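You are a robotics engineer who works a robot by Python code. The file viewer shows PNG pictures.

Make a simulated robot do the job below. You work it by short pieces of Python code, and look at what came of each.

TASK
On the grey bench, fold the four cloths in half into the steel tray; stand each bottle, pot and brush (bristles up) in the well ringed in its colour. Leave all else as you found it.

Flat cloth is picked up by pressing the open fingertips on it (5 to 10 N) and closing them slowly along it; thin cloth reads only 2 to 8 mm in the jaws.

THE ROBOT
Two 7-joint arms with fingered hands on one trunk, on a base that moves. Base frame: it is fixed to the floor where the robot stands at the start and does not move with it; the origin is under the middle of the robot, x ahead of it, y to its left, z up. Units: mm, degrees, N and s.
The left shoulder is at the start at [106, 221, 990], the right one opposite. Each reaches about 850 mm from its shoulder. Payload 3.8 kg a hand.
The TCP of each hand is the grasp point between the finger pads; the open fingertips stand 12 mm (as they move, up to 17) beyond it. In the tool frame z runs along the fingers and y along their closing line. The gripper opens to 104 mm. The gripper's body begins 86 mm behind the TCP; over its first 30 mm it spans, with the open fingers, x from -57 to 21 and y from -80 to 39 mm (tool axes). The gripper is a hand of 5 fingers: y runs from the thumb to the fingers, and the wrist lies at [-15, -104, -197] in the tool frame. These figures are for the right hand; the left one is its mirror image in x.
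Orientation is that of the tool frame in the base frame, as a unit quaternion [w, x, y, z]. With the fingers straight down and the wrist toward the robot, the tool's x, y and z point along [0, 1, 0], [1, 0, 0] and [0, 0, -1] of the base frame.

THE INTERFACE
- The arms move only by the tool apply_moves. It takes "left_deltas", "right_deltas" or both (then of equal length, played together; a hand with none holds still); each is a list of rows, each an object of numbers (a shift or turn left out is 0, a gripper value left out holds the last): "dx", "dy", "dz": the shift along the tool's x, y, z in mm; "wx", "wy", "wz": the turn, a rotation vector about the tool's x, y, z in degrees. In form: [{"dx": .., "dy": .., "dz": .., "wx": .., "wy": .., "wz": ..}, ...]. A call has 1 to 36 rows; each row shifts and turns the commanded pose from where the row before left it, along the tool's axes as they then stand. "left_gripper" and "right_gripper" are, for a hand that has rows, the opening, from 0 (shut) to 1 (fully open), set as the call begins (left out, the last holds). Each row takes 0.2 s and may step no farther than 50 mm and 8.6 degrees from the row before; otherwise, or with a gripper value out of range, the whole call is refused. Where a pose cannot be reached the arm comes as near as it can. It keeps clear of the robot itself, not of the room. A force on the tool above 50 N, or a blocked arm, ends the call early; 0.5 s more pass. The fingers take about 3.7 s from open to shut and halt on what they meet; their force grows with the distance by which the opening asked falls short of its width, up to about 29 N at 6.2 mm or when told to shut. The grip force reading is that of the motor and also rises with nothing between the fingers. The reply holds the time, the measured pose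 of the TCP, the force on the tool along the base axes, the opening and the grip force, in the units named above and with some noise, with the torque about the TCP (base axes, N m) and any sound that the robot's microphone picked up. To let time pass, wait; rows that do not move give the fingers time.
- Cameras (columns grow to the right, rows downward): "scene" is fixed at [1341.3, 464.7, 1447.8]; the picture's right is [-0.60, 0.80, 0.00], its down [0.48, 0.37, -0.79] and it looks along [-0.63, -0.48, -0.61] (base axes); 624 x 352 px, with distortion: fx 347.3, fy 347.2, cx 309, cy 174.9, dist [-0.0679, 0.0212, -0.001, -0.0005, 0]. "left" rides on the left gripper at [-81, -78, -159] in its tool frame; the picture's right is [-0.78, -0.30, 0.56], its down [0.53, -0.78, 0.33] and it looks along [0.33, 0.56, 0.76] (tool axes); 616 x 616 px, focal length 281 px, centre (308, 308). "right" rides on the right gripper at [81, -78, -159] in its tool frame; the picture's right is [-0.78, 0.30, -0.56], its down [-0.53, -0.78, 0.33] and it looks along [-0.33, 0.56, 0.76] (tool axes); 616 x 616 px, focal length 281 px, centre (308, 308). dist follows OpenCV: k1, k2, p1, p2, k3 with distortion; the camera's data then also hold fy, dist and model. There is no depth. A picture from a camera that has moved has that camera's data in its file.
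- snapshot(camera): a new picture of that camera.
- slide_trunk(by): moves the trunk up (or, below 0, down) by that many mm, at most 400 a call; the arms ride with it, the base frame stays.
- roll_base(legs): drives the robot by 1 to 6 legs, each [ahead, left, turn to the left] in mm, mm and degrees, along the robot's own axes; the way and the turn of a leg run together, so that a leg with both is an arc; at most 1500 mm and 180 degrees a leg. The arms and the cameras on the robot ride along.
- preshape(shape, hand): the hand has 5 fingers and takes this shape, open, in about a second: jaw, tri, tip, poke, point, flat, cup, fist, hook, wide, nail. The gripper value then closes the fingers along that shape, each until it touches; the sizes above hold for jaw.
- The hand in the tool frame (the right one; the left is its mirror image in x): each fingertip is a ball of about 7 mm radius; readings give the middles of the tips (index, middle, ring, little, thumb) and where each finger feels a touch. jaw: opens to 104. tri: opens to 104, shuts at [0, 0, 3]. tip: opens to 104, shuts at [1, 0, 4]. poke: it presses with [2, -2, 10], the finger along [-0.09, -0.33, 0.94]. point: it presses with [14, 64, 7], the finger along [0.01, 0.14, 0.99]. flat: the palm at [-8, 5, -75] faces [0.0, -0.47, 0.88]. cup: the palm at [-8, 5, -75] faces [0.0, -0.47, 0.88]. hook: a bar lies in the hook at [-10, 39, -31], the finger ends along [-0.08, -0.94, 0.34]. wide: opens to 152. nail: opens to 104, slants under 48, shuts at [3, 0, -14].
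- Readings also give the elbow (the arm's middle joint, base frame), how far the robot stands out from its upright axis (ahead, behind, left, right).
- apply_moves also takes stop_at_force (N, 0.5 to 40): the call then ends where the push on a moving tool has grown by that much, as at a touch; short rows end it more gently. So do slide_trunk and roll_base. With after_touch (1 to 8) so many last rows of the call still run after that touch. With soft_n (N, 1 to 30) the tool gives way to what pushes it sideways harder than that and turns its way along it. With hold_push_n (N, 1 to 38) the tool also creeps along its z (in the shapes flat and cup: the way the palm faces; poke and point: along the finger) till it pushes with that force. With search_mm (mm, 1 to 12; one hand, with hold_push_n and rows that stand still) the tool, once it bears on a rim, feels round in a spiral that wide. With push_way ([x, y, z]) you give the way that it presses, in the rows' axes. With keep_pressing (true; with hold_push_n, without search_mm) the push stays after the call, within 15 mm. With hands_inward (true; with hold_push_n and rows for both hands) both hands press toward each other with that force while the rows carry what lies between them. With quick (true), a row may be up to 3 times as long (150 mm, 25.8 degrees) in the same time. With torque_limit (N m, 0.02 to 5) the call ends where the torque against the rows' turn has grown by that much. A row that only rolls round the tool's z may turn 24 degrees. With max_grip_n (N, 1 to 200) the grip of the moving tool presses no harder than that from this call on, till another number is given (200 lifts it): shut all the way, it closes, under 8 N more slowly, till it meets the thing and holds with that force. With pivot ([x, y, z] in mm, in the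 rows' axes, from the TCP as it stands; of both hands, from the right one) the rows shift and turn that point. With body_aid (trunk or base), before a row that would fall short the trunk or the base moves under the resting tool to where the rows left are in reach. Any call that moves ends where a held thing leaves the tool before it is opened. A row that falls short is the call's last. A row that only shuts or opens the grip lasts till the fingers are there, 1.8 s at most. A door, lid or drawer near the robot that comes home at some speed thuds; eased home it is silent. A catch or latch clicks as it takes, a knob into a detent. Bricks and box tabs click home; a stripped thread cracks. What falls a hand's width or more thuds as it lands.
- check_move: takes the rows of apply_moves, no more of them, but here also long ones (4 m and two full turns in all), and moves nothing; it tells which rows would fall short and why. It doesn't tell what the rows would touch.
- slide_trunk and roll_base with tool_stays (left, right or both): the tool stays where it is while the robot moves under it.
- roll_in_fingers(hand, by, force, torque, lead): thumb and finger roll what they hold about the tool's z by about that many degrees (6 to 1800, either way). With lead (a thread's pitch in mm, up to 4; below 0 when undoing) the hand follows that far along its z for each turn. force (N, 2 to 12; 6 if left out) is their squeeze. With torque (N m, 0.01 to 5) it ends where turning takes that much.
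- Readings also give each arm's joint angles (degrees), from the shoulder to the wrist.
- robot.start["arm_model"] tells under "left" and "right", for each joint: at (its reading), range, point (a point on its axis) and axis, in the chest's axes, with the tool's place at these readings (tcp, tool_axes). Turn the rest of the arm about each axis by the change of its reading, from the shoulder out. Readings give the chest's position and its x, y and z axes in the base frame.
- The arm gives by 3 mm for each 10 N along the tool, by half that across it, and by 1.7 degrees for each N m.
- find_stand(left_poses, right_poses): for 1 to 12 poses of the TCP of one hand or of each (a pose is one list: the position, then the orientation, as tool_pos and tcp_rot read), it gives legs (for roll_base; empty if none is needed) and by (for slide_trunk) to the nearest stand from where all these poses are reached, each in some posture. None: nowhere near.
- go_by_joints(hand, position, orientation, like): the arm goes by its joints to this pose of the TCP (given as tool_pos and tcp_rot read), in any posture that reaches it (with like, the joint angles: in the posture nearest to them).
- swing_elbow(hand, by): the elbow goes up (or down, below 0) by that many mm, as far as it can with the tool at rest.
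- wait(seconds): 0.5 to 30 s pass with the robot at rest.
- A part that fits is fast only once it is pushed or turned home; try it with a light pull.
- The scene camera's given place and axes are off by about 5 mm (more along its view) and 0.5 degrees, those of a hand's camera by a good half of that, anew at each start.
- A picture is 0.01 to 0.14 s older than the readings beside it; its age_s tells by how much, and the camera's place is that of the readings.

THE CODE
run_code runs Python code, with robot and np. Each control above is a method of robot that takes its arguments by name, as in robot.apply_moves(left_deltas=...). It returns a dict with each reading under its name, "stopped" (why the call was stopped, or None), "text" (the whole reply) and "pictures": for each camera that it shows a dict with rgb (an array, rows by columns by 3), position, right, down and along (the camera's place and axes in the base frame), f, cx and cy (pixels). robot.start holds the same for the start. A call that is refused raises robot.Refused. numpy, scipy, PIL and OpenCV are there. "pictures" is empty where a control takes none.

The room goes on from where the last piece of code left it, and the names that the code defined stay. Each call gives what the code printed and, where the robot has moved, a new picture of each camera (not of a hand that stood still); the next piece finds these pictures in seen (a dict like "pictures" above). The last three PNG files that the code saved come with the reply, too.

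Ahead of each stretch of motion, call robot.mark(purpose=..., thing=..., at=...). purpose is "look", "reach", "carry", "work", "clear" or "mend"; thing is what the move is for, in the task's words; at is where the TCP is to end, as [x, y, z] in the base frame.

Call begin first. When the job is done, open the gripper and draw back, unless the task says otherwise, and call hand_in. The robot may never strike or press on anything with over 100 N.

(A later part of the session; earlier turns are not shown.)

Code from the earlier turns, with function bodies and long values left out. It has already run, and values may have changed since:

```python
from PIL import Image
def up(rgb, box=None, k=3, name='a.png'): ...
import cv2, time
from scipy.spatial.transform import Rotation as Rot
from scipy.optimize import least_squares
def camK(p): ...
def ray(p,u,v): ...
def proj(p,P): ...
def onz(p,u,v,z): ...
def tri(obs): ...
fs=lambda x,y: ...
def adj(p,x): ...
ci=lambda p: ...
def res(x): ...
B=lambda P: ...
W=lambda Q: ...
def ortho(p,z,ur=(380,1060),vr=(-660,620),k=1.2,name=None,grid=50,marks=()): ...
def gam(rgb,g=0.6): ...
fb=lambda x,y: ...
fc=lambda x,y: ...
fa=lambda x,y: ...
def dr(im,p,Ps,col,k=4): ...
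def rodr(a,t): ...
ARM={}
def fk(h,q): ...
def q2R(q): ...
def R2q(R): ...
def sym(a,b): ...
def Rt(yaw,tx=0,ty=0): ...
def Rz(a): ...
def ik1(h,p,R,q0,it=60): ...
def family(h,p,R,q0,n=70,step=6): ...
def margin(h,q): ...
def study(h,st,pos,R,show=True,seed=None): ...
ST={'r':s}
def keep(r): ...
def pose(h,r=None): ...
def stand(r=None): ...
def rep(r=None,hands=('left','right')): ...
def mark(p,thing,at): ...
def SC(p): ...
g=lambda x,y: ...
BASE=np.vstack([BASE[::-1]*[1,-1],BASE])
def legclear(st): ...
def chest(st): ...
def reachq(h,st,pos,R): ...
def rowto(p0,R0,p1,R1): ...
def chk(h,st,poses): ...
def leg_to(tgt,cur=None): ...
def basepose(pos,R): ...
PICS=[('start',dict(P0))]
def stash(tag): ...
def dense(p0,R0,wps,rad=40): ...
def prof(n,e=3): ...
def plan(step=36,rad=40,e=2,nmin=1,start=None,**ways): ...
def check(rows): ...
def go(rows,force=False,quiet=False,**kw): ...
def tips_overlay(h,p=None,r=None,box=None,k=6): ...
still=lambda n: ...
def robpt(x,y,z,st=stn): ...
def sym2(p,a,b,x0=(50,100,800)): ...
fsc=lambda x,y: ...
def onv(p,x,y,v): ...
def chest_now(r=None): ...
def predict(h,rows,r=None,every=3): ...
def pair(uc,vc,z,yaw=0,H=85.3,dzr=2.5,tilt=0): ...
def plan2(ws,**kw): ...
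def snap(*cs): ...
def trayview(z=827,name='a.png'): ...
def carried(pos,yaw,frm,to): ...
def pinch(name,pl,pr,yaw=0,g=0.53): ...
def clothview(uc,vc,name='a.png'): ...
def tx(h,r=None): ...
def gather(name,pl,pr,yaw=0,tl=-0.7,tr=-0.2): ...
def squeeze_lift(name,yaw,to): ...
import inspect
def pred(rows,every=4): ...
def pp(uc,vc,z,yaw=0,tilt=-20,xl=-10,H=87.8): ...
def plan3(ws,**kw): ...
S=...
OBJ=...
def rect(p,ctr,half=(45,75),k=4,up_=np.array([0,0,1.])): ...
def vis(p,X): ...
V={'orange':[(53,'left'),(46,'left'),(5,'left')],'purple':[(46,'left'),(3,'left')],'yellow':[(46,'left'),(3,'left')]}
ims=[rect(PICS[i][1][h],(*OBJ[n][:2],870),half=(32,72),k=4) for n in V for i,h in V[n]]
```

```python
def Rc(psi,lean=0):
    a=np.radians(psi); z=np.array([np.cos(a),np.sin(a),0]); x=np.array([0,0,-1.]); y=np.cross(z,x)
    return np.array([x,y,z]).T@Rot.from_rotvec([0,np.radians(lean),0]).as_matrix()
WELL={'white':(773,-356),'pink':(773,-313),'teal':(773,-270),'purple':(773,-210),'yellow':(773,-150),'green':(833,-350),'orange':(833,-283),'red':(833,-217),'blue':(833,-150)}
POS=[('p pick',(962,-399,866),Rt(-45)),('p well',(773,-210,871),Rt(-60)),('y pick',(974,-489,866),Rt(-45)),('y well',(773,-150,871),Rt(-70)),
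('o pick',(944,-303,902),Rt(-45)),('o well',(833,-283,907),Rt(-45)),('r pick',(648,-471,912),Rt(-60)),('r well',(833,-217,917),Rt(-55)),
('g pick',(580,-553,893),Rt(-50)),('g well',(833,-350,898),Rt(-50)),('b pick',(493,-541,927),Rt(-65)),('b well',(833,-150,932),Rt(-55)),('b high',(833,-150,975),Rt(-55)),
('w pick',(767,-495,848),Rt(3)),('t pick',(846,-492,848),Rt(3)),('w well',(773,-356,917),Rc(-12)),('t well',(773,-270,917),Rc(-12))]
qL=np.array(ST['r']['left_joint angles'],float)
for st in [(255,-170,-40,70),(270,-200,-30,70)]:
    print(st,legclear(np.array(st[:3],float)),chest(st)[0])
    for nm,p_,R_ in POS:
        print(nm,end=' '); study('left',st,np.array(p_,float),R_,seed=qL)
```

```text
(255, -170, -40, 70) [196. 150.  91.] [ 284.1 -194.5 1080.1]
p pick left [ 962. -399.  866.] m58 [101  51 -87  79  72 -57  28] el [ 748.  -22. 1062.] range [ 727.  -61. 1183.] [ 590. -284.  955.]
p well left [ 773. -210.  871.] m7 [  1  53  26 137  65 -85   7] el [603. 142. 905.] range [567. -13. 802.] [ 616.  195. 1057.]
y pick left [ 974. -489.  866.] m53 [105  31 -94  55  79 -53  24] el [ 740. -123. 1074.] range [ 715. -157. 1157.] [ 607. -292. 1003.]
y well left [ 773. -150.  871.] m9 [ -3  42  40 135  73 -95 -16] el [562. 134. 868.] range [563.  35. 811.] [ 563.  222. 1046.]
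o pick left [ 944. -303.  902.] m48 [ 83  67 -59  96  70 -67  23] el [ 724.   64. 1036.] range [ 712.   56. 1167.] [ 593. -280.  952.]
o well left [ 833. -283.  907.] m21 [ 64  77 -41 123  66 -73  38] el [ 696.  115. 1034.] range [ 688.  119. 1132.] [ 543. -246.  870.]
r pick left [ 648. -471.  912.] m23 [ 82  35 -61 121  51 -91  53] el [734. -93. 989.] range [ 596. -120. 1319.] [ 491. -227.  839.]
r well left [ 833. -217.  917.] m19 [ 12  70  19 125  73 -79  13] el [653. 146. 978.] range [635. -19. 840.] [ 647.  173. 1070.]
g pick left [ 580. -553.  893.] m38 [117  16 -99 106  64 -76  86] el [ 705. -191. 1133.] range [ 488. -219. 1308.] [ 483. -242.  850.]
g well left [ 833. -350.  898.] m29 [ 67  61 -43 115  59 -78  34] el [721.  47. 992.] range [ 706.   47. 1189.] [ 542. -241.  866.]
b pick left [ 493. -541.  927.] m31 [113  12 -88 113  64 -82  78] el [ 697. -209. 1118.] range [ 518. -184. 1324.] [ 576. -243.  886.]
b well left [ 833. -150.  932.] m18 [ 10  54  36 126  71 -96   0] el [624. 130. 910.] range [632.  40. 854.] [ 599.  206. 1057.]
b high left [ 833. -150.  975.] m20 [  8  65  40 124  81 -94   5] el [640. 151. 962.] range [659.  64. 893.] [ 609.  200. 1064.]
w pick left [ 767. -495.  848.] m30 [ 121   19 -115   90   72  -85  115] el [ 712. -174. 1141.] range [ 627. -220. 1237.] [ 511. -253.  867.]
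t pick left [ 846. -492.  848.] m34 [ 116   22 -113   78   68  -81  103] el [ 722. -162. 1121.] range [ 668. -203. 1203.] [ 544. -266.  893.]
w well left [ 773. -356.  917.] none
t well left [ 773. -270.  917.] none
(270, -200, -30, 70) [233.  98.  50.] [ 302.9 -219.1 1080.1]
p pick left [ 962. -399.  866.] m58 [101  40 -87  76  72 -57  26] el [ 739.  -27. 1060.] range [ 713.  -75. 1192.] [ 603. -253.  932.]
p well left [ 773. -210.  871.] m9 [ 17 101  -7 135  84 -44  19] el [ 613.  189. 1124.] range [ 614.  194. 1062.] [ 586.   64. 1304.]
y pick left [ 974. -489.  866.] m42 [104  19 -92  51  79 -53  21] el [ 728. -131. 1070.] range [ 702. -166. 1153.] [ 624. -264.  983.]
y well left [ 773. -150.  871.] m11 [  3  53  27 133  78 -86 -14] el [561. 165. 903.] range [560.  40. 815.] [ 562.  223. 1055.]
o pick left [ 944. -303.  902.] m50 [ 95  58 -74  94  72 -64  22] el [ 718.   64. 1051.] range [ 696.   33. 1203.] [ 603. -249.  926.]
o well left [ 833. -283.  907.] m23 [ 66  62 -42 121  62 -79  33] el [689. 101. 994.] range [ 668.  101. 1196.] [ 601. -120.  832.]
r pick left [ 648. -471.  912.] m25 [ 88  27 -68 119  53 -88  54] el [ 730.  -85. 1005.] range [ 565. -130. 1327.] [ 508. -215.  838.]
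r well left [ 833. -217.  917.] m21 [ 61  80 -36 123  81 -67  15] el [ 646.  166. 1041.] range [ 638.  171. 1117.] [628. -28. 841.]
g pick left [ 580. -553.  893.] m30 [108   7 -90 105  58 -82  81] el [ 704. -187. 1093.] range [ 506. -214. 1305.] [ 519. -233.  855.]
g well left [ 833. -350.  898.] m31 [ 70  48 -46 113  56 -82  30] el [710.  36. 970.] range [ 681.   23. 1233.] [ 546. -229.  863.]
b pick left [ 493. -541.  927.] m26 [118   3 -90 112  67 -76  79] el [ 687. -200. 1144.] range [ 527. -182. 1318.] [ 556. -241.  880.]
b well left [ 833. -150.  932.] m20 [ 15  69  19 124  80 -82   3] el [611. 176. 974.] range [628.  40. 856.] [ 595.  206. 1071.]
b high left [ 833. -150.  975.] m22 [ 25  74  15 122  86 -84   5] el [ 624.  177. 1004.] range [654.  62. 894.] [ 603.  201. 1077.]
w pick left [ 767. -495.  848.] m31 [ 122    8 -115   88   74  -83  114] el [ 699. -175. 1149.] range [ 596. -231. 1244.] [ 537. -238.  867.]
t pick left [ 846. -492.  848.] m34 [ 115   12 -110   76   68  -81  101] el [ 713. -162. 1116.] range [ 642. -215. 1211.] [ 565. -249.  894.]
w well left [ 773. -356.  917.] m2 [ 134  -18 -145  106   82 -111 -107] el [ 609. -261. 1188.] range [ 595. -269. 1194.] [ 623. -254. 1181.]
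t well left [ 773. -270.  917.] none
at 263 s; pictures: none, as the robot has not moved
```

```python
def track(h,st,q,poses,n=12):
    C,RC=chest(st); out=[]
    for (p0,R0),(p1,R1) in zip(poses[:-1],poses[1:]):
        rv=Rot.from_matrix(R0.T@R1).as_rotvec()
        for t in np.linspace(0,1,n+1)[1:]:
            p_=np.array(p0)*(1-t)+np.array(p1)*t; R_=R0@Rot.from_rotvec(rv*t).as_matrix()
            q,ok=ik1(h,RC.T@(p_-C),RC.T@R_,q,30); P=fk(h,q)[2]; out.append((q,ok,C+RC@P[3],C+RC@P[5]))
    return out
for st in [(255,-170,-40,70),(180,-200,-30,70),(200,-240,-15,70),(140,-200,-35,70),(200,-240,-15,150),(180,-200,-30,150)]:
    print(st,legclear(np.array(st[:3],float)))
    q=study('left',st,np.array((846,-492,848.)),Rt(3),seed=qL)
    if q is None: continue
    for psi in (-15,-25,-45):
        T=track('left',st,q,[((846,-492,848),Rt(3)),((830,-470,980),Rt(3)),((773,-270,960),Rc(psi)),((773,-270,917),Rc(psi))])
        qe=T[-1][0]
        print('   psi',psi,'minmargin %.0f'%min(margin('left',t[0]) for t in T),np.round(qe).astype(int),'el',np.round(T[-1][2]),end=' | ')
        study('left',st,np.array((773,-270,917.)),Rc(psi),seed=qe)
```

```text
(255, -170, -40, 70) [196. 150.  91.]
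left [ 846. -492.  848.] m34 [ 116   22 -113   78   68  -81  103] el [ 722. -162. 1121.] range [ 668. -203. 1203.] [ 544. -266.  893.]
   psi -15 minmargin -59 [ 103   36 -122  126   25 -147  231] el [ 745.  -96. 1052.] | left [ 773. -270.  917.] m16 [ 10  11 -33 126 -86 -99 153] el [486. -22. 780.] range [555.  -7. 798.] [486. -22. 780.]
   psi -25 minmargin -53 [ 105   41 -127  133   12 -141  225] el [ 748.  -70. 1058.] | left [ 773. -270.  917.] m11 [  2  13 -29 133 -82 -86 154] el [461.  13. 784.] range [610.  36. 836.] [461.  13. 784.]
   psi -45 minmargin -37 [ 106   59 -135  144  -21 -121  209] el [ 739.   26. 1055.] | left [ 773. -270.  917.] m0 [-13  22 -17 144 -68 -64 157] el [444.  91. 814.] range [597. 122. 880.] [444.  91. 814.]
(180, -200, -30, 70) [272. 164.  50.]
left [ 846. -492.  848.] m33 [102  10 -92  53  53 -80  81] el [ 620. -177. 1061.] range [ 581. -216. 1155.] [ 512. -265.  951.]
   psi -15 minmargin -27 [  86   41 -102  117  -10 -131  199] el [638. -14. 993.] | left [ 773. -270.  917.] m20 [ 14  -1 -23 117 -84 -76 152] el [371. -76. 779.] range [549.   6. 856.] [ 293. -148.  803.]
   psi -25 minmargin -24 [  85   48 -102  123  -17 -121  196] el [631.  24. 995.] | left [ 773. -270.  917.] m21 [  7  -2 -19 123 -79 -62 149] el [340. -60. 778.] range [548.  46. 869.] [ 276. -129.  801.]
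   psi -45 minmargin -23 [ 78  65 -98 132 -29 -93 195] el [ 597.  107. 1002.] | left [ 773. -270.  917.] m12 [ -3  -8  -4 132 -49 -32 125] el [289. -58. 786.] range [497. 118. 872.] [267. -97. 796.]
(200, -240, -15, 70) [282.  96.  12.]
left [ 846. -492.  848.] m14 [101  -9 -91  43  53 -76  75] el [ 585. -193. 1058.] range [ 551. -229. 1136.] [ 540. -230.  978.]
   psi -15 minmargin -23 [  86   28 -102  113  -14 -125  195] el [608.  -5. 983.] | left [ 773. -270.  917.] m20 [ 17  -2 -36 113 -82 -75 152] el [362. -82. 781.] range [541.   8. 873.] [ 287. -157.  803.]
   psi -25 minmargin -20 [  84   36 -102  120  -21 -115  192] el [598.  35. 979.] | left [ 773. -270.  917.] m23 [ 11   0 -31 120 -75 -62 149] el [338. -62. 778.] range [523.  45. 868.] [ 266. -148.  803.]
   psi -45 minmargin -17 [ 74  53 -93 128 -32 -85 189] el [552. 118. 969.] | left [ 773. -270.  917.] m16 [  0  -6 -16 128 -44 -31 120] el [283. -72. 782.] range [478. 113. 873.] [ 252. -140.  804.]
(140, -200, -35, 70) [292. 210.  54.]
left [ 846. -492.  848.] m38 [104  15 -96  49  58 -76  78] el [ 595. -188. 1068.] range [ 567. -220. 1142.] [ 482. -293.  971.]
   psi -15 minmargin -30 [  90   49 -105  116   -6 -126  202] el [ 613.  -15. 1013.] | left [ 773. -270.  917.] m20 [ 15   1 -14 116 -80 -74 152] el [357. -87. 780.] range [535.   8. 873.] [ 284. -165.  799.]
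   psi -25 minmargin -28 [  89   57 -105  122  -13 -116  200] el [ 605.   23. 1016.] | left [ 773. -270.  917.] m22 [  9   1 -10 122 -73 -61 148] el [333. -68. 777.] range [518.  45. 874.] [ 272. -141.  794.]
   psi -45 minmargin -28 [  84   73 -103  130  -26  -89  200] el [ 569.  100. 1026.] | left [ 773. -270.  917.] m14 [  1  -4   4 130 -43 -33 125] el [292. -57. 780.] range [461. 108. 872.] [292. -57. 780.]
(200, -240, -15, 150) [282.  96.  12.]
left [ 846. -492.  848.] none
(180, -200, -30, 150) [272. 164.  50.]
left [ 846. -492.  848.] none
at 263 s; pictures: none, as the robot has not moved
```

```python
p6=PICS[6][1]['left']
a=ortho(p6,843,ur=(720,890),vr=(-620,-390),k=4.2,grid=20)
b_=ortho(PICS[6][1]['right'],843,ur=(720,890),vr=(-620,-390),k=4.2,grid=20)
Image.fromarray(gam(np.hstack([a,b_]),0.7)).save('a.png')
Image.fromarray(np.hstack([cv2.resize(gam(p6['rgb'],0.6)[120:270,350:500],None,fx=6,fy=6,interpolation=cv2.INTER_CUBIC),cv2.resize(gam(S,0.7)[175:235,185:265],None,fx=15,fy=15,interpolation=cv2.INTER_CUBIC)])).save('b.png')
ims=[ortho(p,860,ur=(730,880),vr=(-400,-100),k=3.2,grid=0,marks=list(WELL.values())) for p in (p6,PICS[62][1]['left'],PICS[46][1]['right'],PICS[43][1]['left'])]
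Image.fromarray(gam(np.vstack([np.hstack(ims[:2]),np.hstack(ims[2:])]),0.6)).save('c.png')
```

```text
at 263 s; pictures: a.png, c.png
```

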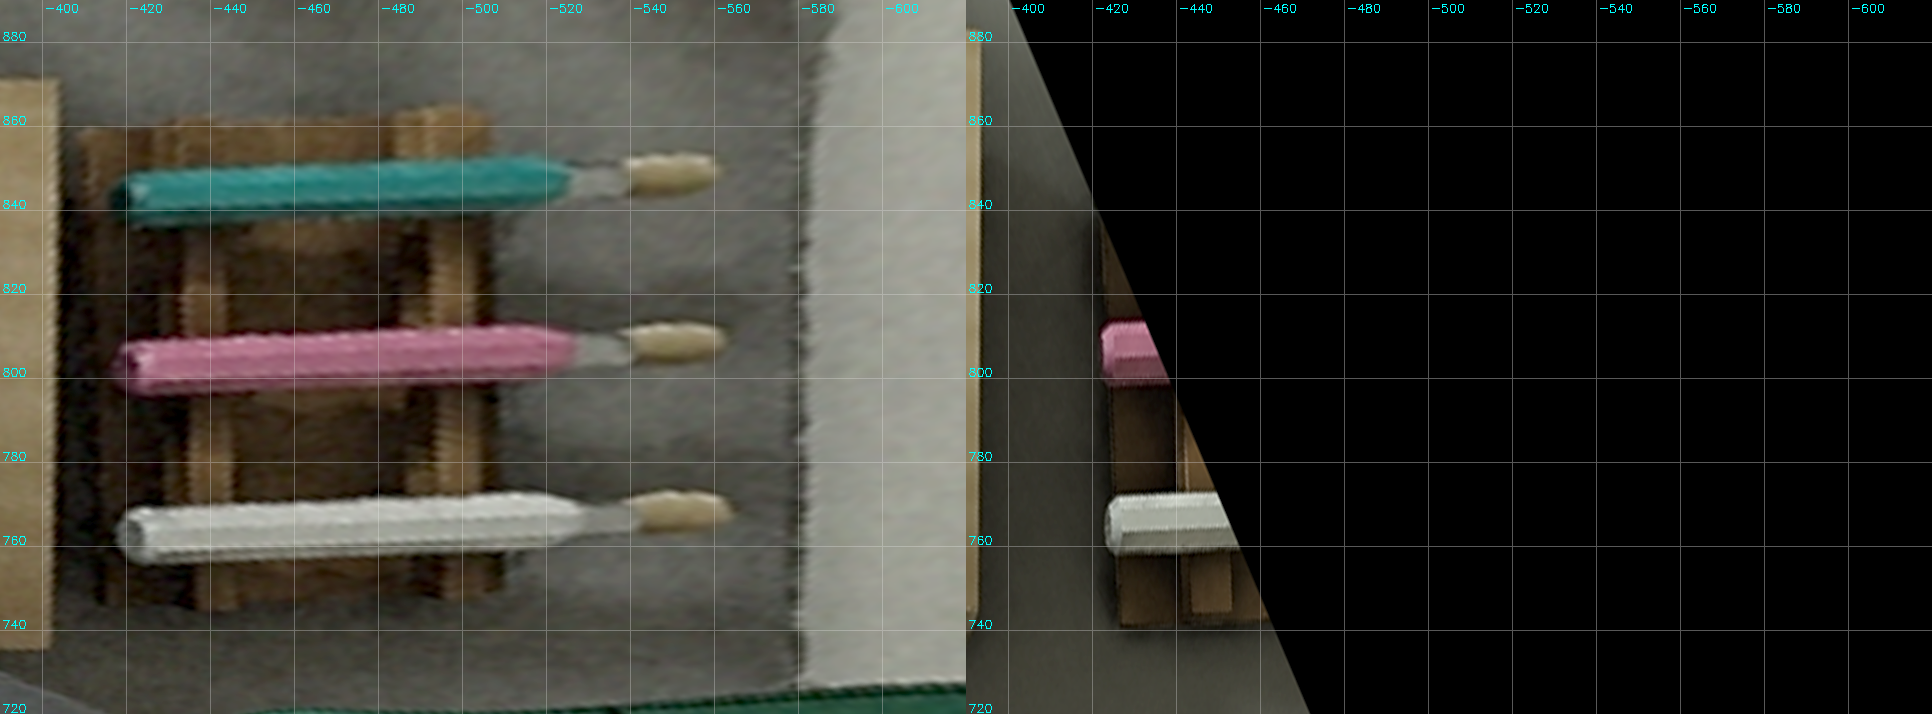

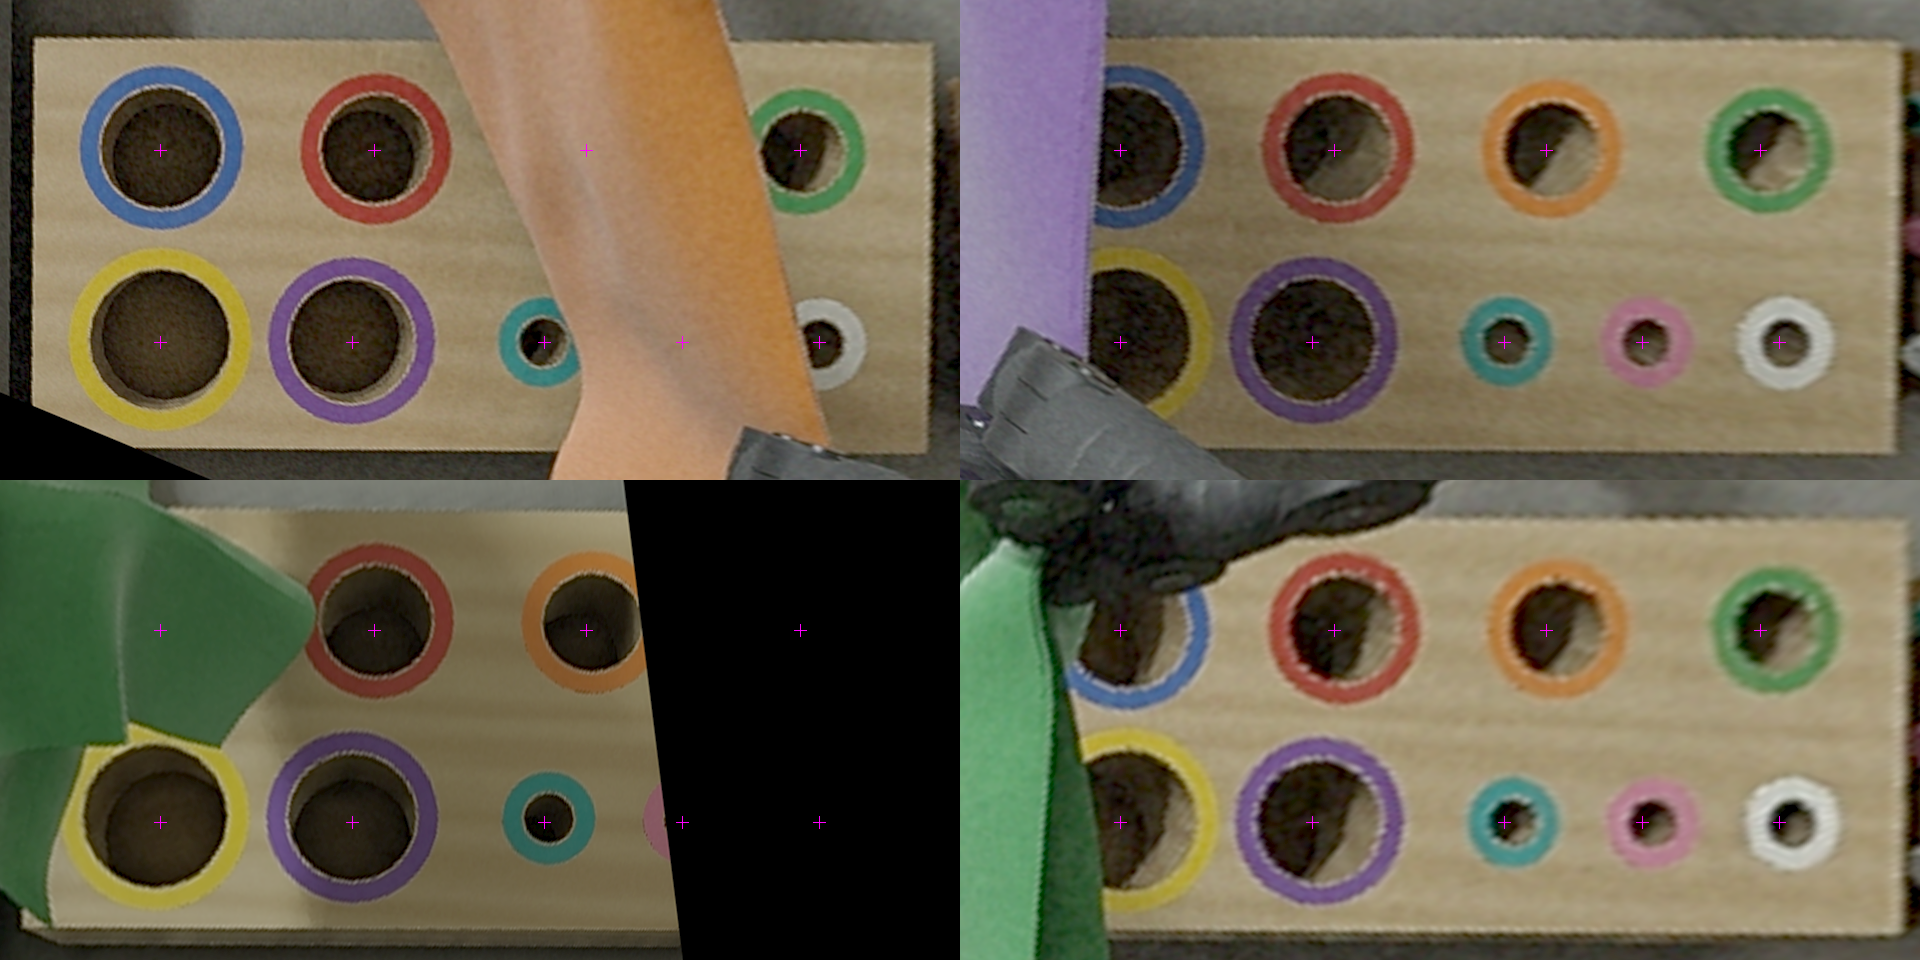

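```python
WD={'blue':37.4,'yellow':43.5,'red':34.8,'purple':39.2,'green':26.2,'orange':30.6,'teal':15.6,'pink':15.6,'white':15.6}
from scipy.ndimage import map_coordinates
def sample(p,P):
    uv=proj(p,W(P)); im=p['rgb'].astype(float)
    ok=(uv[:,0]>1)&(uv[:,0]<im.shape[1]-2)&(uv[:,1]>1)&(uv[:,1]<im.shape[0]-2)
    return np.stack([map_coordinates(im[...,c],[uv[:,1],uv[:,0]],order=1,mode='nearest') for c in range(3)],1),ok
def chroma(c): return c/np.maximum(c.sum(-1,keepdims=True),1)
def ringfit(p,nm,c0=None,z=860,dbg=False):
    """outer edge of the coloured ring on the plane z: centre, radius, share of the rim seen, rms"""
    c=np.array(c0 if c0 is not None else WELL[nm],float); R0=WD[nm]/2+6.5
    ang=np.linspace(0,2*np.pi,72,endpoint=False); D=np.stack([np.cos(ang),np.sin(ang)],1)
    for w in (5.5,2.5,2.0):
        rs=R0+np.arange(-w-2,w+2.01,0.25); P=c+D[:,None,:]*rs[None,:,None]
        col,ok=sample(p,np.c_[P.reshape(-1,2),np.full(P.size//2,z)]); col=col.reshape(72,-1,3); ok=ok.reshape(72,-1).all(1)
        if ok.sum()<25: return None
        ch=chroma(col); i0=np.argmin(abs(rs-(R0-3))); i1=np.argmin(abs(rs-(R0+2.5)))
        ci=np.median(ch[ok,i0],0); co=np.median(ch[ok,i1],0); dv=ci-co
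        if np.linalg.norm(dv)<0.02: return None
        t=(ch-co)@dv/(dv@dv); off=np.linalg.norm(ch-co-t[...,None]*dv,axis=-1)
        pts=[]
        for a in np.where(ok)[0]:
            sc_=[t[a,j-8:j-2].mean()-t[a,j+2:j+8].mean() for j in range(8,len(rs)-8)]; j=8+int(np.argmax(sc_))
            hi,lo=t[a,j-8:j-3].mean(),t[a,j+3:j+8].mean()
            if not(0.6<hi<1.6 and abs(lo)<0.35): continue
            # edge in linear colour
            ca,cb=col[a,j-8:j-4].mean(0),col[a,j+4:j+8].mean(0); s_=((col[a,j-5:j+6]-cb)@(ca-cb)/((ca-cb)@(ca-cb))).clip(0,1)
            pts.append(c+D[a]*(rs[j-5]-0.125+s_.sum()*0.25))
        if len(pts)<20: return None
        pts=np.array(pts); f=least_squares(lambda x:np.r_[np.linalg.norm(pts-x[:2],axis=1)-x[2],0.5*(x[2]-R0)],[*c,R0],loss='soft_l1',f_scale=0.3); c=f.x[:2]
    res=np.linalg.norm(pts-c,axis=1)-f.x[2]
    return c,f.x[2],len(pts)/72,float(np.sqrt(np.mean(np.minimum(res**2,1))))
OBS=[]
for i,(ck,dd) in enumerate(PICS):
    if 'left' not in dd or i in (4,7,48): continue
    p=dd['left']; C=B(p['position']); o_=[]
    for nm in WELL:
        if nm in('white','yellow'): continue
        dvec=np.r_[WELL[nm],860]-C
        if -dvec[2]/np.linalg.norm(dvec)<0.55: continue
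        f=ringfit(p,nm)
        if f and f[2]>0.75 and f[3]<0.5: o_.append((nm,f))
    if len(o_)>=2:
        print(i,np.round(C),[(nm,np.round(f[0]-WELL[nm],1).tolist(),round(f[1]-WD[nm]/2,1)) for nm,f in o_])
        for nm,f in o_: OBS.append((i,nm,proj(p,W(np.r_[f[0],860]))[0]))
```

```text
1 [ 521.  -78. 1181.] [('pink', [-6.3, 3.4], np.float64(6.3)), ('orange', [-7.1, 2.9], np.float64(6.0))]
2 [ 570. -229. 1067.] [('teal', [-0.7, -0.9], np.float64(6.2)), ('purple', [-0.6, -0.9], np.float64(6.5)), ('orange', [-0.5, -1.6], np.float64(6.5)), ('red', [-0.5, -1.5], np.float64(6.3))]
5 [ 577. -236. 1032.] [('pink', [0.4, -1.6], np.float64(6.7)), ('teal', [0.2, -1.1], np.float64(6.3))]
6 [ 788. -174. 1158.] [('teal', [0.1, 0.5], np.float64(6.0)), ('purple', [0.6, 0.3], np.float64(6.4)), ('green', [-0.3, -0.7], np.float64(6.3)), ('red', [0.5, -0.3], np.float64(6.1)), ('blue', [0.9, -0.3], np.float64(6.7))]
28 [ 869.   32. 1028.] [('red', [-0.5, -1.1], np.float64(6.5)), ('blue', [0.0, -0.1], np.float64(7.0))]
43 [ 712.   22. 1164.] [('pink', [-0.2, -3.5], np.float64(6.5)), ('teal', [0.1, -2.8], np.float64(6.0)), ('purple', [0.4, -2.1], np.float64(6.5)), ('orange', [0.4, -3.6], np.float64(6.4)), ('red', [0.7, -2.9], np.float64(6.1))]
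44 [ 844.   25. 1164.] [('pink', [-1.1, -1.7], np.float64(6.7)), ('teal', [-0.9, -1.1], np.float64(6.1)), ('green', [-1.1, -3.0], np.float64(6.3)), ('orange', [-0.7, -2.2], np.float64(6.3)), ('red', [-0.3, -1.3], np.float64(6.2))]
46 [ 851.  -54. 1154.] [('green', [0.3, -1.7], np.float64(6.4)), ('orange', [0.7, -0.9], np.float64(6.4))]
49 [ 853.  194. 1148.] [('purple', [-1.0, -2.3], np.float64(6.4)), ('blue', [-0.2, -2.2], np.float64(6.7))]
52 [ 853.   73. 1085.] [('red', [-0.5, -1.8], np.float64(6.4)), ('blue', [-0.1, -0.9], np.float64(7.0))]
62 [ 869.   17. 1159.] [('pink', [0.1, -1.4], np.float64(6.5)), ('teal', [0.4, -0.8], np.float64(6.1)), ('purple', [0.8, -0.3], np.float64(6.5)), ('green', [-0.1, -2.6], np.float64(6.3)), ('orange', [0.5, -1.7], np.float64(6.3)), ('red', [0.8, -1.0], np.float64(6.3))]
63 [ 888.   79. 1104.] [('teal', [0.4, -2.2], np.float64(6.1)), ('orange', [0.5, -3.4], np.float64(6.5))]
at 263 s; pictures: none, as the robot has not moved
```

```python
def adjcam(p,rv,dt,dW=np.zeros(3)):
    Rm=np.array([p['right'],p['down'],p['along']]); q=dict(p); Rn=Rot.from_rotvec(np.radians(rv)).as_matrix()@Rm
    q['right'],q['down'],q['along']=Rn; q['position']=np.array(p['position'])+Rm.T@dt+dW; return q
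O2=[o_ for o_ in OBS if o_[0]!=1]; pid=sorted({o_[0] for o_ in O2}); wn=sorted({o_[1] for o_ in O2})
def resid(x):
    rv,dt,zb=x[:3],x[3:6],860+x[6]; w=x[7:7+2*len(wn)].reshape(-1,2); po=x[7+2*len(wn):].reshape(-1,6); out=[]
    cams={i:adjcam(PICS[i][1]['left'],rv+po[k,3:],dt,po[k,:3]) for k,i in enumerate(pid)}
    for i,nm,uv in O2: out+=list((proj(cams[i],W(np.r_[np.array(WELL[nm])+w[wn.index(nm)],zb]))[0]-uv)/0.2)
    return np.r_[out,rv/0.35,dt/2.0,x[6]/2,po[:,:3].ravel()/0.8,po[:,3:].ravel()/0.1]
f=least_squares(resid,np.zeros(7+2*len(wn)+6*len(pid))); cov=np.linalg.inv(f.jac.T@f.jac); sd=np.sqrt(np.diag(cov))
np.set_printoptions(precision=2,suppress=True)
print('rv',f.x[:3],sd[:3],'dt',f.x[3:6],sd[3:6],'z',f.x[6],sd[6]); print(dict(zip(wn,f.x[7:7+2*len(wn)].reshape(-1,2).round(1).tolist()))); print(np.sqrt(np.mean((f.fun[:2*len(O2)]*0.2)**2)))
print(f.x[7+2*len(wn):].reshape(-1,6))
LADJ=(f.x[:3].copy(),f.x[3:6].copy()); LC=lambda p:adjcam(p,*LADJ)
# effect at the TCP
p=PICS[-1][1]['left']; T_=np.array(ST['r']['left_tool_pos']); print(proj(p,T_),proj(LC(p),T_))
Image.fromarray(np.hstack([tips_overlay('left',p,box=(240,280,360,430),k=7),tips_overlay('left',LC(p),box=(240,280,360,430),k=7)])).save('a.png')
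```

```text
rv [ 0.3  -0.28  0.14] [0.09 0.12 0.1 ] dt [-0.14 -1.41 -0.24] [1.63 1.64 1.42] z -0.3532138552452809 1.395060371876633
{'blue': [-0.6, -0.2], 'green': [-1.2, -1.0], 'orange': [-1.0, -0.7], 'pink': [-1.2, -0.5], 'purple': [-0.9, -0.1], 'red': [-0.8, -0.5], 'teal': [-1.2, -0.2]}
0.0337180039428337
[[ 0.28  0.08  0.24  0.01  0.03 -0.02]
 [-0.17  0.17 -0.15  0.01 -0.02  0.  ]
 [ 0.34 -0.15  0.27 -0.01  0.04  0.04]
 [ 0.11 -0.01 -0.15  0.02 -0.   -0.01]
 [-0.13  0.19 -0.16  0.03 -0.01 -0.  ]
 [ 0.27  0.1   0.01  0.02  0.03  0.  ]
 [-0.26 -0.38  0.14 -0.04 -0.02  0.01]
 [ 0.11  0.11 -0.07  0.02  0.01 -0.  ]
 [ 0.15  0.12 -0.11  0.02  0.01 -0.  ]
 [-0.24 -0.26  0.05 -0.02 -0.03 -0.  ]
 [-0.45  0.02 -0.01 -0.02 -0.05  0.  ]]
[[312.59 359.52]] [[311.26 360.02]]
at 263 s; pictures: a.png
```

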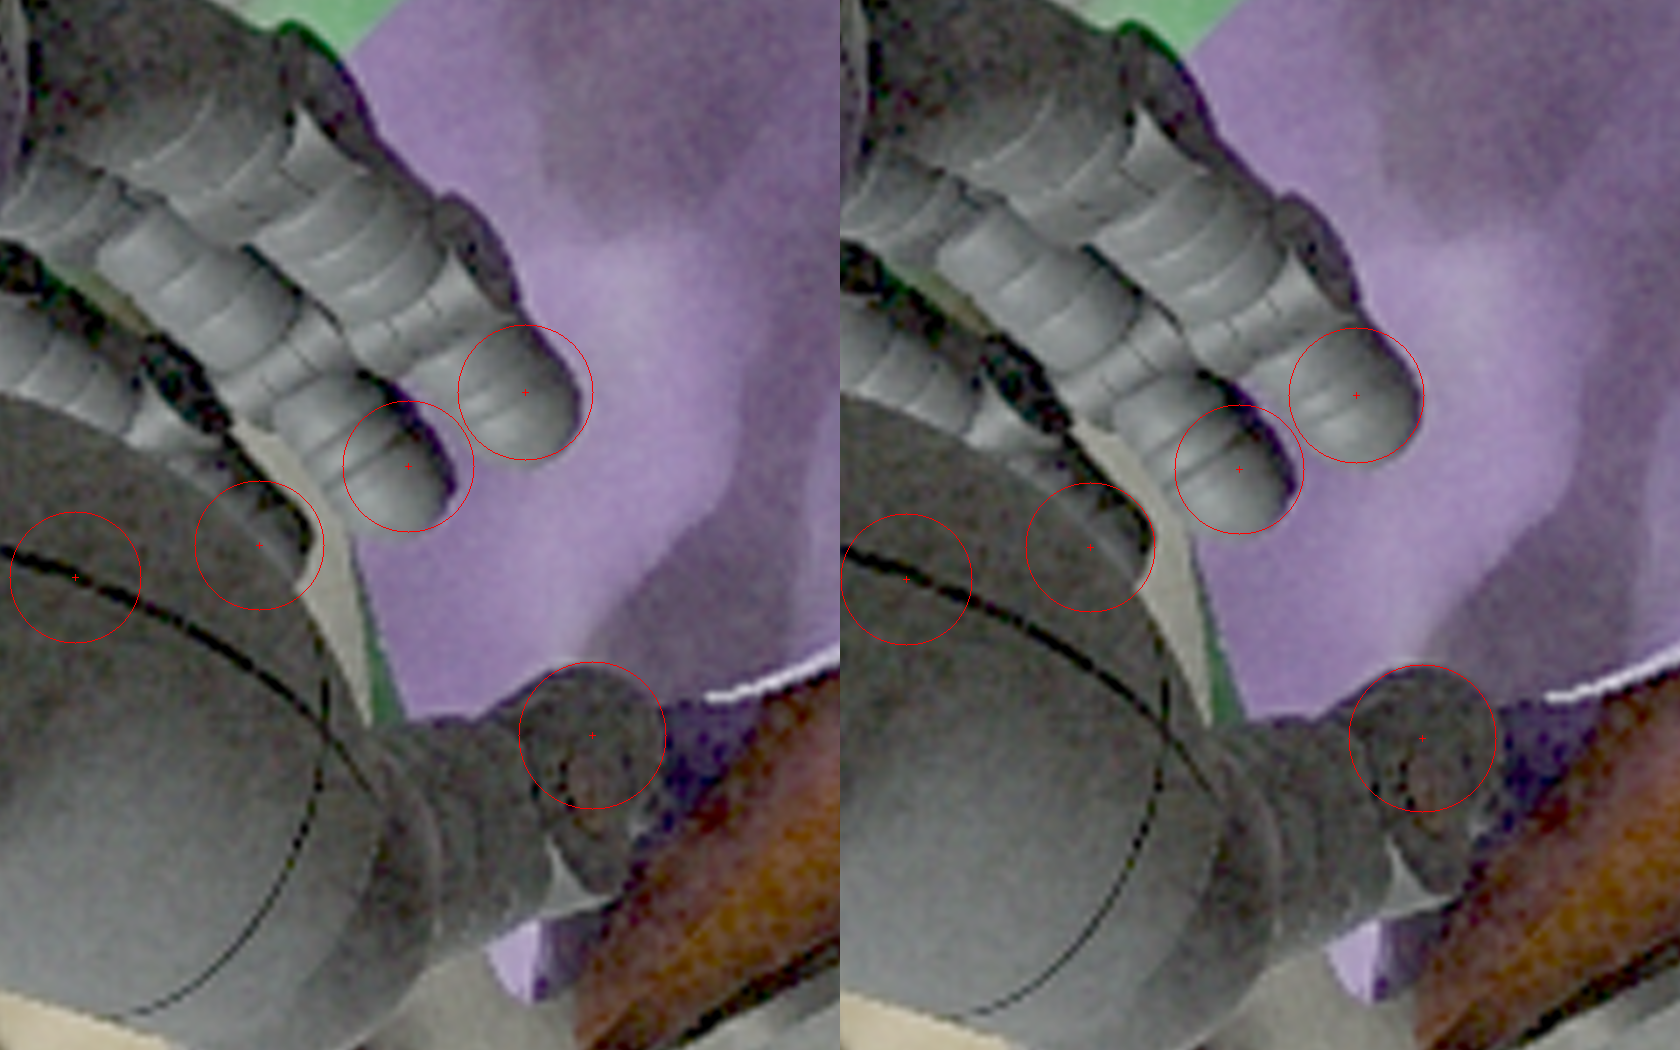

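```python
WELL={'white':(771.8,-356.7),'pink':(771.8,-313.5),'teal':(771.8,-270.2),'purple':(772.1,-210.1),'yellow':(772.3,-150.0),'green':(831.8,-351.0),'orange':(832,-283.7),'red':(832.2,-217.5),'blue':(832.4,-150.2)}
def armclear(C,RC,q,h='left'):
    P=fk(h,q)[2]; el=C+RC@P[3]; wr=C+RC@P[5]
    def dbench(p): return np.hypot(max(418-p[0],0),max(p[2]-821,0))
    fa=[el+(wr-el)*t for t in np.linspace(0.2,0.9,8)]
    # chest ring in chest frame: radius 165 at z -130..-80
    def dring(p):
        c=RC.T@(p-C); return np.hypot(max(np.hypot(c[0]-10,c[1])-170,0),max(abs(c[2]+105)-30,0))
    return min(dbench(el)-72,min(dbench(p) for p in fa)-32,dring(el)-72,min(dring(p) for p in fa)-32,el[1]+605-72),el
def bestq(st,pos,R,seed,h='left'):
    C,RC=chest(st); F=family(h,RC.T@(np.array(pos,float)-C),RC.T@R,seed,n=90)
    sc_=[min(margin(h,q),armclear(C,RC,q,h)[0]/3) for q in F]
    if not F: return -99,None,None
    j=int(np.argmax(sc_)); return sc_[j],F[j],armclear(C,RC,F[j],h)[1]
seedC=np.array([20,10,-30,110,-70,-70,150.]); seedP=np.array([100,10,-90,55,55,-80,80.])
res=[]
import itertools
for u0,hd,dz in itertools.product((60,110,160),(-30,-45,-60),(120,170,220)):
    v0=-330
    while legclear(np.array((u0,v0,hd),float))[1:].min()<30: v0+=5
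    st=(u0,v0,hd,dz)
    a=bestq(st,(846,-492,848),Rt(3),seedP)
    if a[0]<0: continue
    for psi in (-15,-25):
        b1=bestq(st,(772,-270,917),Rc(psi),seedC); b2=bestq(st,(772,-357,917),Rc(psi),seedC)
        res.append((min(a[0],b1[0],b2[0]),st,psi,a,b1,b2))
res.sort(key=lambda t:-t[0])
for t in res[:10]: print(round(t[0]),t[1],t[2],'pick',np.round(t[3][1]).astype(int),'teal',round(t[4][0]),np.round(t[4][1]).astype(int),np.round(t[4][2]),'white',round(t[5][0]),np.round(t[5][1]).astype(int),np.round(t[5][2]))
```

```text
8 (60, -240, -45, 120) -25 pick [ 92  27 -91  35  56 -63  67] teal 8 [ 12 -15  26 111 -77 -30 149] [ 237. -193.  844.] white 8 [ 18 -14  17 100 -90 -40 158] [ 260. -219.  851.]
8 (60, -270, -60, 120) -25 pick [ 93  66 -95  70  54 -67  78] teal 8 [-14   6  34 121 -60 -48 162] [ 275. -105.  854.] white 8 [ 10 -15  37 114 -78 -34 151] [ 244. -259.  842.]
8 (60, -240, -45, 120) -15 pick [ 92  27 -91  35  56 -63  67] teal 8 [ 15 -15  23 106 -91 -42 158] [ 249. -210.  848.] white 8 [ 23 -12  12  93 -95 -55 164] [ 282. -227.  856.]
7 (160, -270, -60, 120) -25 pick [ 101   73 -105   96   51  -76   95] teal 7 [-22 -16  29 135 -75 -41 164] [ 259. -129.  873.] white 8 [-12 -13  18 128 -83 -51 162] [ 293. -167.  851.]
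7 (60, -270, -60, 120) -15 pick [ 93  66 -95  70  54 -67  78] teal 7 [  7 -14  43 118 -77 -39 154] [ 241. -240.  839.] white 7 [ 15 -14  34 109 -90 -46 159] [ 256. -279.  845.]
7 (110, -240, -45, 120) -15 pick [ 95  36 -98  59  55 -70  81] teal 7 [  6 -16  15 114 -90 -48 159] [ 262. -180.  844.] white 7 [ 15 -15   7 101 -97 -58 163] [ 292. -214.  850.]
7 (110, -270, -60, 120) -25 pick [  97   70 -100   84   52  -72   87] teal 9 [-17  -5  32 129 -66 -45 161] [ 267. -117.  857.] white 7 [  0 -16  29 122 -81 -40 156] [ 260. -222.  844.]
7 (110, -240, -45, 120) -25 pick [ 95  36 -98  59  55 -70  81] teal 8 [  1 -15  18 119 -79 -36 153] [ 249. -159.  843.] white 7 [  9 -14   9 108 -89 -46 159] [ 278. -190.  844.]
7 (110, -270, -60, 120) -15 pick [  97   70 -100   84   52  -72   87] teal 7 [ -4 -16  35 125 -79 -45 159] [ 253. -200.  846.] white 7 [  5 -16  26 117 -91 -52 160] [ 273. -247.  843.]
6 (160, -240, -45, 120) -25 pick [  99   40 -103   73   55  -74   91] teal 8 [ -9 -14  10 126 -83 -42 159] [ 265. -123.  850.] white 6 [  1 -17   3 115 -94 -49 161] [ 290. -173.  847.]
at 263 s; pictures: none, as the robot has not moved
```

```python
seedF=np.array([50,30,-50,115,130,90,-5.])
res=[]
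for u0,hd,dz in itertools.product((110,180,255),(-25,-40,-55),(70,120,170)):
    v0=-330
    while legclear(np.array((u0,v0,hd),float))[1:].min()<30: v0+=5
    for dv in (0,60):
        st=(u0,v0+dv,hd,dz)
        a=bestq(st,(846,-492,848),Rt(3),seedP)
        if a[0]<0: continue
        for psi in (-15,-30):
            b1=bestq(st,(772,-270,917),Rc(psi),seedF); b2=bestq(st,(772,-357,917),Rc(psi),seedF)
            if b1[1] is None or b2[1] is None: continue
            res.append((min(a[0],b1[0],b2[0]),st,psi,a,b1,b2))
res.sort(key=lambda t:-t[0])
for psi in (-15,-30):
  for t in [t for t in res if t[2]==psi][:9]: print(round(t[0]),t[1],t[2],'pick',np.round(t[3][1]).astype(int),'teal',round(t[4][0]),np.round(t[4][1]).astype(int),np.round(t[4][2]),'white',round(t[5][0]),np.round(t[5][1]).astype(int),np.round(t[5][2]))
```

```text
16 (110, -260, -55, 170) -15 pick [ 84  52 -98  65  52 -65  86] teal 18 [-14  41  -6 110 126  94   7] [439. -18. 965.] white 16 [  5  34 -18  99 123  97   2] [457. -95. 941.]
15 (110, -200, -55, 170) -15 pick [ 84  38 -96  48  54 -64  82] teal 17 [  0  39 -17 103 126  98   4] [460.  -8. 952.] white 15 [12 -8 11 90 83 66 -5] [ 321. -175.  902.]
14 (180, -260, -55, 170) -15 pick [  88   57 -104   84   49  -72   99] teal 18 [-20  31  -7 119 115  97   3] [456.  -9. 948.] white 14 [ -6  -9   6 108  84  69  -6] [ 330. -166.  898.]
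13 (180, -170, -40, 170) -15 pick [ 83   3 -95  23  53 -63  77] teal 14 [ 4 -9 -8 96 83 69 -6] [334. -76. 898.] white 13 [ 30  11 -45  78 115 101   1] [482. -87. 932.]
11 (180, -230, -40, 170) -15 pick [  87   24 -101   55   53  -68   89] teal 15 [ -4  -5  -5 106  87  65  -7] [316. -93. 895.] white 11 [ 23  21 -43  91 117 102   0] [486. -86. 927.]
11 (180, -200, -55, 170) -15 pick [  88   45 -102   70   52  -72   97] teal 14 [-10  -6   6 112  88  69  -6] [333. -77. 898.] white 11 [  4 -12   4  98  80  71  -6] [ 345. -153.  900.]
11 (255, -260, -55, 170) -15 pick [  92   58 -109   98   48  -79  111] teal 17 [-30  -3   0 125  87  76   0] [361. -55. 931.] white 11 [-15 -12  -3 114  78  75  -4] [ 362. -140.  910.]
10 (255, -215, -25, 170) -15 pick [ 80  -2 -90  45  41 -73  85] teal 14 [ -4  -9 -25 101  80  69  -6] [336. -74. 900.] white 10 [ 29   6 -60  83 113 105  -1] [500. -83. 924.]
9 (255, -230, -40, 170) -15 pick [  91   27 -107   75   52  -75  103] teal 13 [-15 -10 -11 113  79  68  -4] [332. -77. 908.] white 9 [ -3 -14 -16  99  76  76  -5] [ 366. -137.  904.]
20 (110, -260, -55, 170) -30 pick [ 84  52 -98  65  52 -65  86] teal 22 [-26  65 -10 115 139  92  26] [ 503.   22. 1062.] white 20 [  3  58 -32 108 138  95  17] [ 518.  -42. 1016.]
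19 (110, -200, -55, 170) -30 pick [ 84  38 -96  48  54 -64  82] teal 20 [ -6  59 -24 110 137  93  18] [ 508.   42. 1023.] white 19 [ 16  49 -39 100 137  95  12] [518. -33. 990.]
19 (180, -260, -55, 170) -30 pick [  88   57 -104   84   49  -72   99] teal 20 [-33  53  -8 124 126  94  18] [ 519.   41. 1026.] white 19 [ -9  45 -23 116 124  96   8] [530. -28. 972.]
18 (180, -230, -40, 170) -30 pick [  87   24 -101   55   53  -68   89] teal 19 [ 12  52 -47 113 130  95  12] [521.  54. 992.] white 18 [ 23  36 -52 102 127  95   5] [520. -25. 955.]
18 (110, -230, -40, 120) -30 pick [ 93  23 -93  45  53 -69  75] teal 19 [ 27  63 -50 116 144  93  12] [505.  53. 989.] white 18 [ 41  48 -59 105 142  96   6] [520. -25. 954.]
18 (180, -170, -40, 170) -30 pick [ 83   3 -95  23  53 -63  77] teal 18 [ 20  41 -50 106 128  95   7] [521.  60. 964.] white 18 [ 32  28 -57  91 128  96   5] [527. -24. 953.]
18 (180, -200, -55, 170) -30 pick [  88   45 -102   70   52  -72   97] teal 19 [-15  48 -19 119 125  96  11] [528.  55. 987.] white 18 [  4  37 -29 108 122  96   3] [529. -23. 946.]
17 (110, -200, -55, 120) -30 pick [  98   47 -103   63   58  -70   85] teal 19 [-15  64  -9 123 141  96  13] [520.  53. 995.] white 17 [ 14  53 -30 113 138  98   4] [531. -23. 945.]
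16 (255, -215, -25, 170) -30 pick [ 80  -2 -90  45  41 -73  85] teal 18 [ 24  35 -65 110 122  96   4] [528.  63. 950.] white 16 [ 34  21 -72  96 124  99   3] [545. -22. 944.]
at 263 s; pictures: none, as the robot has not moved
```

```python
for st in [(185,-250,-55,170),(200,-235,-48,160)]:
    print(st,legclear(np.array(st[:3],float)),chest(st)[0])
    for nm,p_,R_ in [('p pick',(962,-399,866),Rt(-35)),('p well',(772,-210,871),Rt(-40)),('y pick',(974,-489,866),Rt(-35)),('y well',(772,-150,871),Rt(-40)),
('o pick',(944,-303,902),Rt(-35)),('o well',(832,-283,907),Rt(-40)),('r pick',(648,-471,912),Rt(-55)),('r well',(832,-217,917),Rt(-45)),
('g pick',(580,-553,893),Rt(-55)),('g well',(832,-350,898),Rt(-50)),('b pick',(493,-541,927),Rt(-75)),('b high',(520,-500,1000),Rt(-75)),('b well',(832,-150,932),Rt(-55)),('b high',(832,-150,975),Rt(-55)),
('w pick',(767,-495,848),Rt(3)),('t pick',(846,-492,848),Rt(3))]:
        s_,q,el=bestq(st,p_,R_,qL); print(nm,round(s_),np.round(q).astype(int),np.round(el))
    for psi in (-15,-22,-30):
        for v_ in (-270,-357):
            s_,q,el=bestq(st,(772,v_,917),Rc(psi),seedF); print(psi,v_,round(s_),np.round(q).astype(int),np.round(el))
for q in ([-20,10,0,55,0,-30,0],[-20,10,-20,55,90,-30,0],[-25,8,-30,60,90,-40,-20]):
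    p_,R_,P,A=fk('right',np.array(q,float)); print(q,p_.round(),R_.round(2).T.tolist(),'el',P[3].round(),'wr',P[5].round(),'cam',(p_+R_@[81,-78,-159]).round())
```

```text
(185, -250, -55, 170) [247. 156.  41.] [ 182.75 -246.98 1190.21]
p pick 68 [ 69  71 -76  70  70 -42  26] [ 669.  -90. 1140.]
p well 16 [  5 131 -59 126 146  13 -23] [ 589.  -30. 1360.]
y pick 47 [ 86  53 -99  49  81 -39  25] [ 675. -190. 1150.]
y well 17 [ 30 130 -80 124 144   4 -36] [ 549.   40. 1338.]
o pick 56 [ 76  91 -85  86  77 -40  23] [ 641.   -6. 1180.]
o well 30 [ 23 115 -50 114  69 -22  48] [ 603.   16. 1291.]
r pick 14 [ 37  74 -43 130  44 -67  55] [ 652.  -52. 1114.]
r well 29 [ 74 118 -89 114  86 -33  10] [ 551.   87. 1228.]
g pick 22 [ 36  44 -42 122  26 -85  51] [ 617. -152. 1005.]
g well 36 [ -1 110 -24 108  78 -22  36] [ 635.  -23. 1274.]
b pick 11 [ 42  46 -49 133  36 -84  45] [ 631. -161. 1024.]
b high 4 [ 55  61 -46 140  55 -84  47] [ 665. -124. 1098.]
b well 22 [ 76 125 -91 108 114 -37 -30] [ 518.  106. 1234.]
b high 20 [ 91 127 -91 109 105 -51 -24] [ 505.  116. 1198.]
w pick 35 [  92   55 -109   97   48  -80  112] [ 678. -179. 1165.]
t pick 42 [  88   55 -103   83   49  -73   99] [ 677. -179. 1156.]
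-15 -270 17 [-19  -1   8 118  94  70  -4] [332. -78. 908.]
-15 -357 12 [ -5 -11   5 107  83  69  -6] [ 332. -164.  898.]
-22 -270 19 [-24  40  -9 121 119  96   8] [488.  22. 974.]
-22 -357 14 [-10  -6   4 111  88  64  -6] [ 335. -131.  899.]
-30 -270 20 [-30  49  -9 124 123  93  15] [ 513.   46. 1012.]
-30 -357 18 [ -7  43 -24 115 122  96   7] [530. -26. 964.]
(200, -235, -48, 160) [256. 158.  40.] [ 200.2  -235.38 1179.21]
p pick 66 [ 76  60 -79  68  66 -46  28] [ 677.  -78. 1121.]
p well 17 [ 18 120 -51 127  37 -18  78] [ 582.   66. 1302.]
y pick 41 [  90   39 -104   43   85  -40   24] [ 674. -189. 1143.]
y well 16 [ 11 131 -58 127 148   9 -31] [ 569.   40. 1348.]
o pick 58 [ 47  76 -44  86  66 -52  23] [ 648.   14. 1121.]
o well 30 [ -1 114 -20 114  68 -26  53] [ 619.   34. 1282.]
r pick 19 [ 44  56 -45 125  40 -78  48] [ 647.  -57. 1045.]
r well 29 [ 27 116 -48 115  88 -22  21] [ 581.   80. 1281.]
g pick 28 [ 48  34 -53 116  26 -87  51] [ 620. -156.  996.]
g well 37 [ 35  81 -37 107  65 -51  26] [ 637.   36. 1130.]
b pick 18 [ 51  34 -56 126  35 -87  43] [ 625. -165. 1005.]
b high 11 [ 55  40 -45 133  48 -94  41] [ 647. -145. 1035.]
b well 31 [ 84 116 -90 111 102 -42 -18] [ 530.  141. 1197.]
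b high 30 [ 93 117 -89 112 100 -52 -16] [ 524.  145. 1181.]
w pick 35 [  97   41 -112   91   53  -79  112] [ 677. -180. 1167.]
t pick 41 [  90   42 -103   77   51  -74   98] [ 677. -175. 1144.]
-15 -270 14 [-13  -7   1 117  87  66  -8] [320. -88. 892.]
-15 -357 9 [ -1 -14  -2 104  79  69  -8] [ 336. -161.  890.]
-22 -270 17 [-10  39 -22 120 118  98   3] [497.  29. 943.]
-22 -357 11 [ -5  -9  -4 108  84  64  -9] [ 336. -130.  887.]
-30 -270 19 [-13  51 -25 123 124  96  10] [528.  57. 982.]
-30 -357 15 [  9  42 -40 113 124 100   3] [548. -23. 946.]
[-20, 10, 0, 55, 0, -30, 0] [ 119. -331. -785.] [[-0.06, 0.98, -0.16], [0.85, -0.04, -0.53], [-0.52, -0.17, -0.83]] el [ -31. -272. -280.] wr [ 134. -309. -563.] cam [ 131. -222. -624.]
[-20, 10, -20, 55, 90, -30, 0] [ 160.  -48. -715.] [[0.77, 0.34, 0.54], [0.62, -0.2, -0.76], [-0.15, 0.92, -0.36]] el [ -33. -262. -281.] wr [ 113. -214. -573.] cam [ 197. -152. -555.]
[-25, 8, -30, 60, 90, -40, -20] [  44.   59. -660.] [[0.47, 0.49, 0.74], [0.72, 0.28, -0.64], [-0.52, 0.83, -0.22]] el [ -60. -247. -275.] wr [  64. -140. -560.] cam [ 108.  -54. -515.]
at 263 s; pictures: none, as the robot has not moved
```

```python
mark('clear','purple cloth',(949,44,971))
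r=keep(robot.slide_trunk(by=100)); rep()
print(chest((*stand(),170)))
print(chest_now())
stM=(190,-60,-51); stS=(187,-238,-51)
cur=stand()
for t in np.linspace(0,1,6):
    s_=np.array(cur)*(1-t)+np.array(stM)*t
    out=[legclear(s_)]
    for h in('left','right'):
        for P_ in (pose(h)[0],B(ST['r'][h+'_elbow'])):
            out.append(np.round(Rz(s_[2]-cur[2])@(P_-[cur[0],cur[1],0])+[s_[0],s_[1],0]))
    print(*out)
print(leg_to(stM))
d=trayview(845)
```

```text
t 266.1 stopped the arm was blocked (the scanner: something stands in the trunk's way); the commanded pose is now the measured one stand [301.8 -44.1  -4.5] chest [ 308.14  -46.94 1169.  ]
  left [949.07  44.57 951.  ] yaw -95.0 z [-0.002, -0.103, -0.995] F [-0.16 -0.36  0.4 ] T [0.088, 0.021, -0.007] gap 20.6 gf 0.1
    q [ 77  13 -25  36  72 -96 -80] el [ 647.82  200.02 1093.  ] tips [[-6.0, 17.1, 3.6], [10.3, 17.8, 4.7], [27.7, 16.6, -0.2], [43.2, 18.5, -12.0], [-0.4, -18.2, 3.2]]
  right [774.11  47.77 952.8 ] yaw 89.0 z [0.005, -0.107, -0.994] F [ 0.04  0.09 -0.1 ] T [-0.004, 0.01, 0.009] gap 17.1 gf 0.0
    q [ 80   7 -69  80  83 -77 -27] el [ 611.3 -304.  1088.9] tips [[5.9, 15.8, 3.9], [-11.1, 15.6, 4.2], [-27.9, 16.0, 0.3], [-43.0, 20.1, -12.0], [-0.2, -16.9, 3.5]]
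   stops so far 2, the hardest at 75 N
(array([ 298.  ,  -43.89, 1190.21]), array([[ 0.99,  0.08,  0.09],
       [-0.08,  1.  , -0.01],
       [-0.09,  0.  ,  1.  ]]))
(array([ 308.14,  -46.94, 1169.  ]), array([[ 0.99,  0.08,  0.12],
       [-0.08,  1.  , -0.01],
       [-0.12, -0.  ,  0.99]]))
[ 51. 178. 223.] [949.  45. 951.] [ 648.  200. 1093.] [774.  48. 953.] [ 611. -304. 1089.]
[ 77. 188. 206.] [933. -64. 951.] [ 660.  138. 1093.] [760. -33. 953.] [ 543. -354. 1089.]
[ 99. 217. 197.] [ 899. -173.  951.] [ 663.   71. 1093.] [ 734. -114.  953.] [ 468. -396. 1089.]
[118. 242. 198.] [ 848. -278.  951.] [ 655.    0. 1093.] [ 695. -193.  953.] [ 387. -428. 1089.]
[129. 266. 208.] [ 782. -378.  951.] [ 636.  -72. 1093.] [ 644. -269.  953.] [ 302. -451. 1089.]
[134. 302. 221.] [ 700. -469.  951.] [ 605. -143. 1093.] [ 582. -339.  953.] [ 215. -463. 1089.]
[-94.04213237739265, -67.98373278852084, -46.5]
at 266 s; pictures: scene, right, left, a.png, c.png
```

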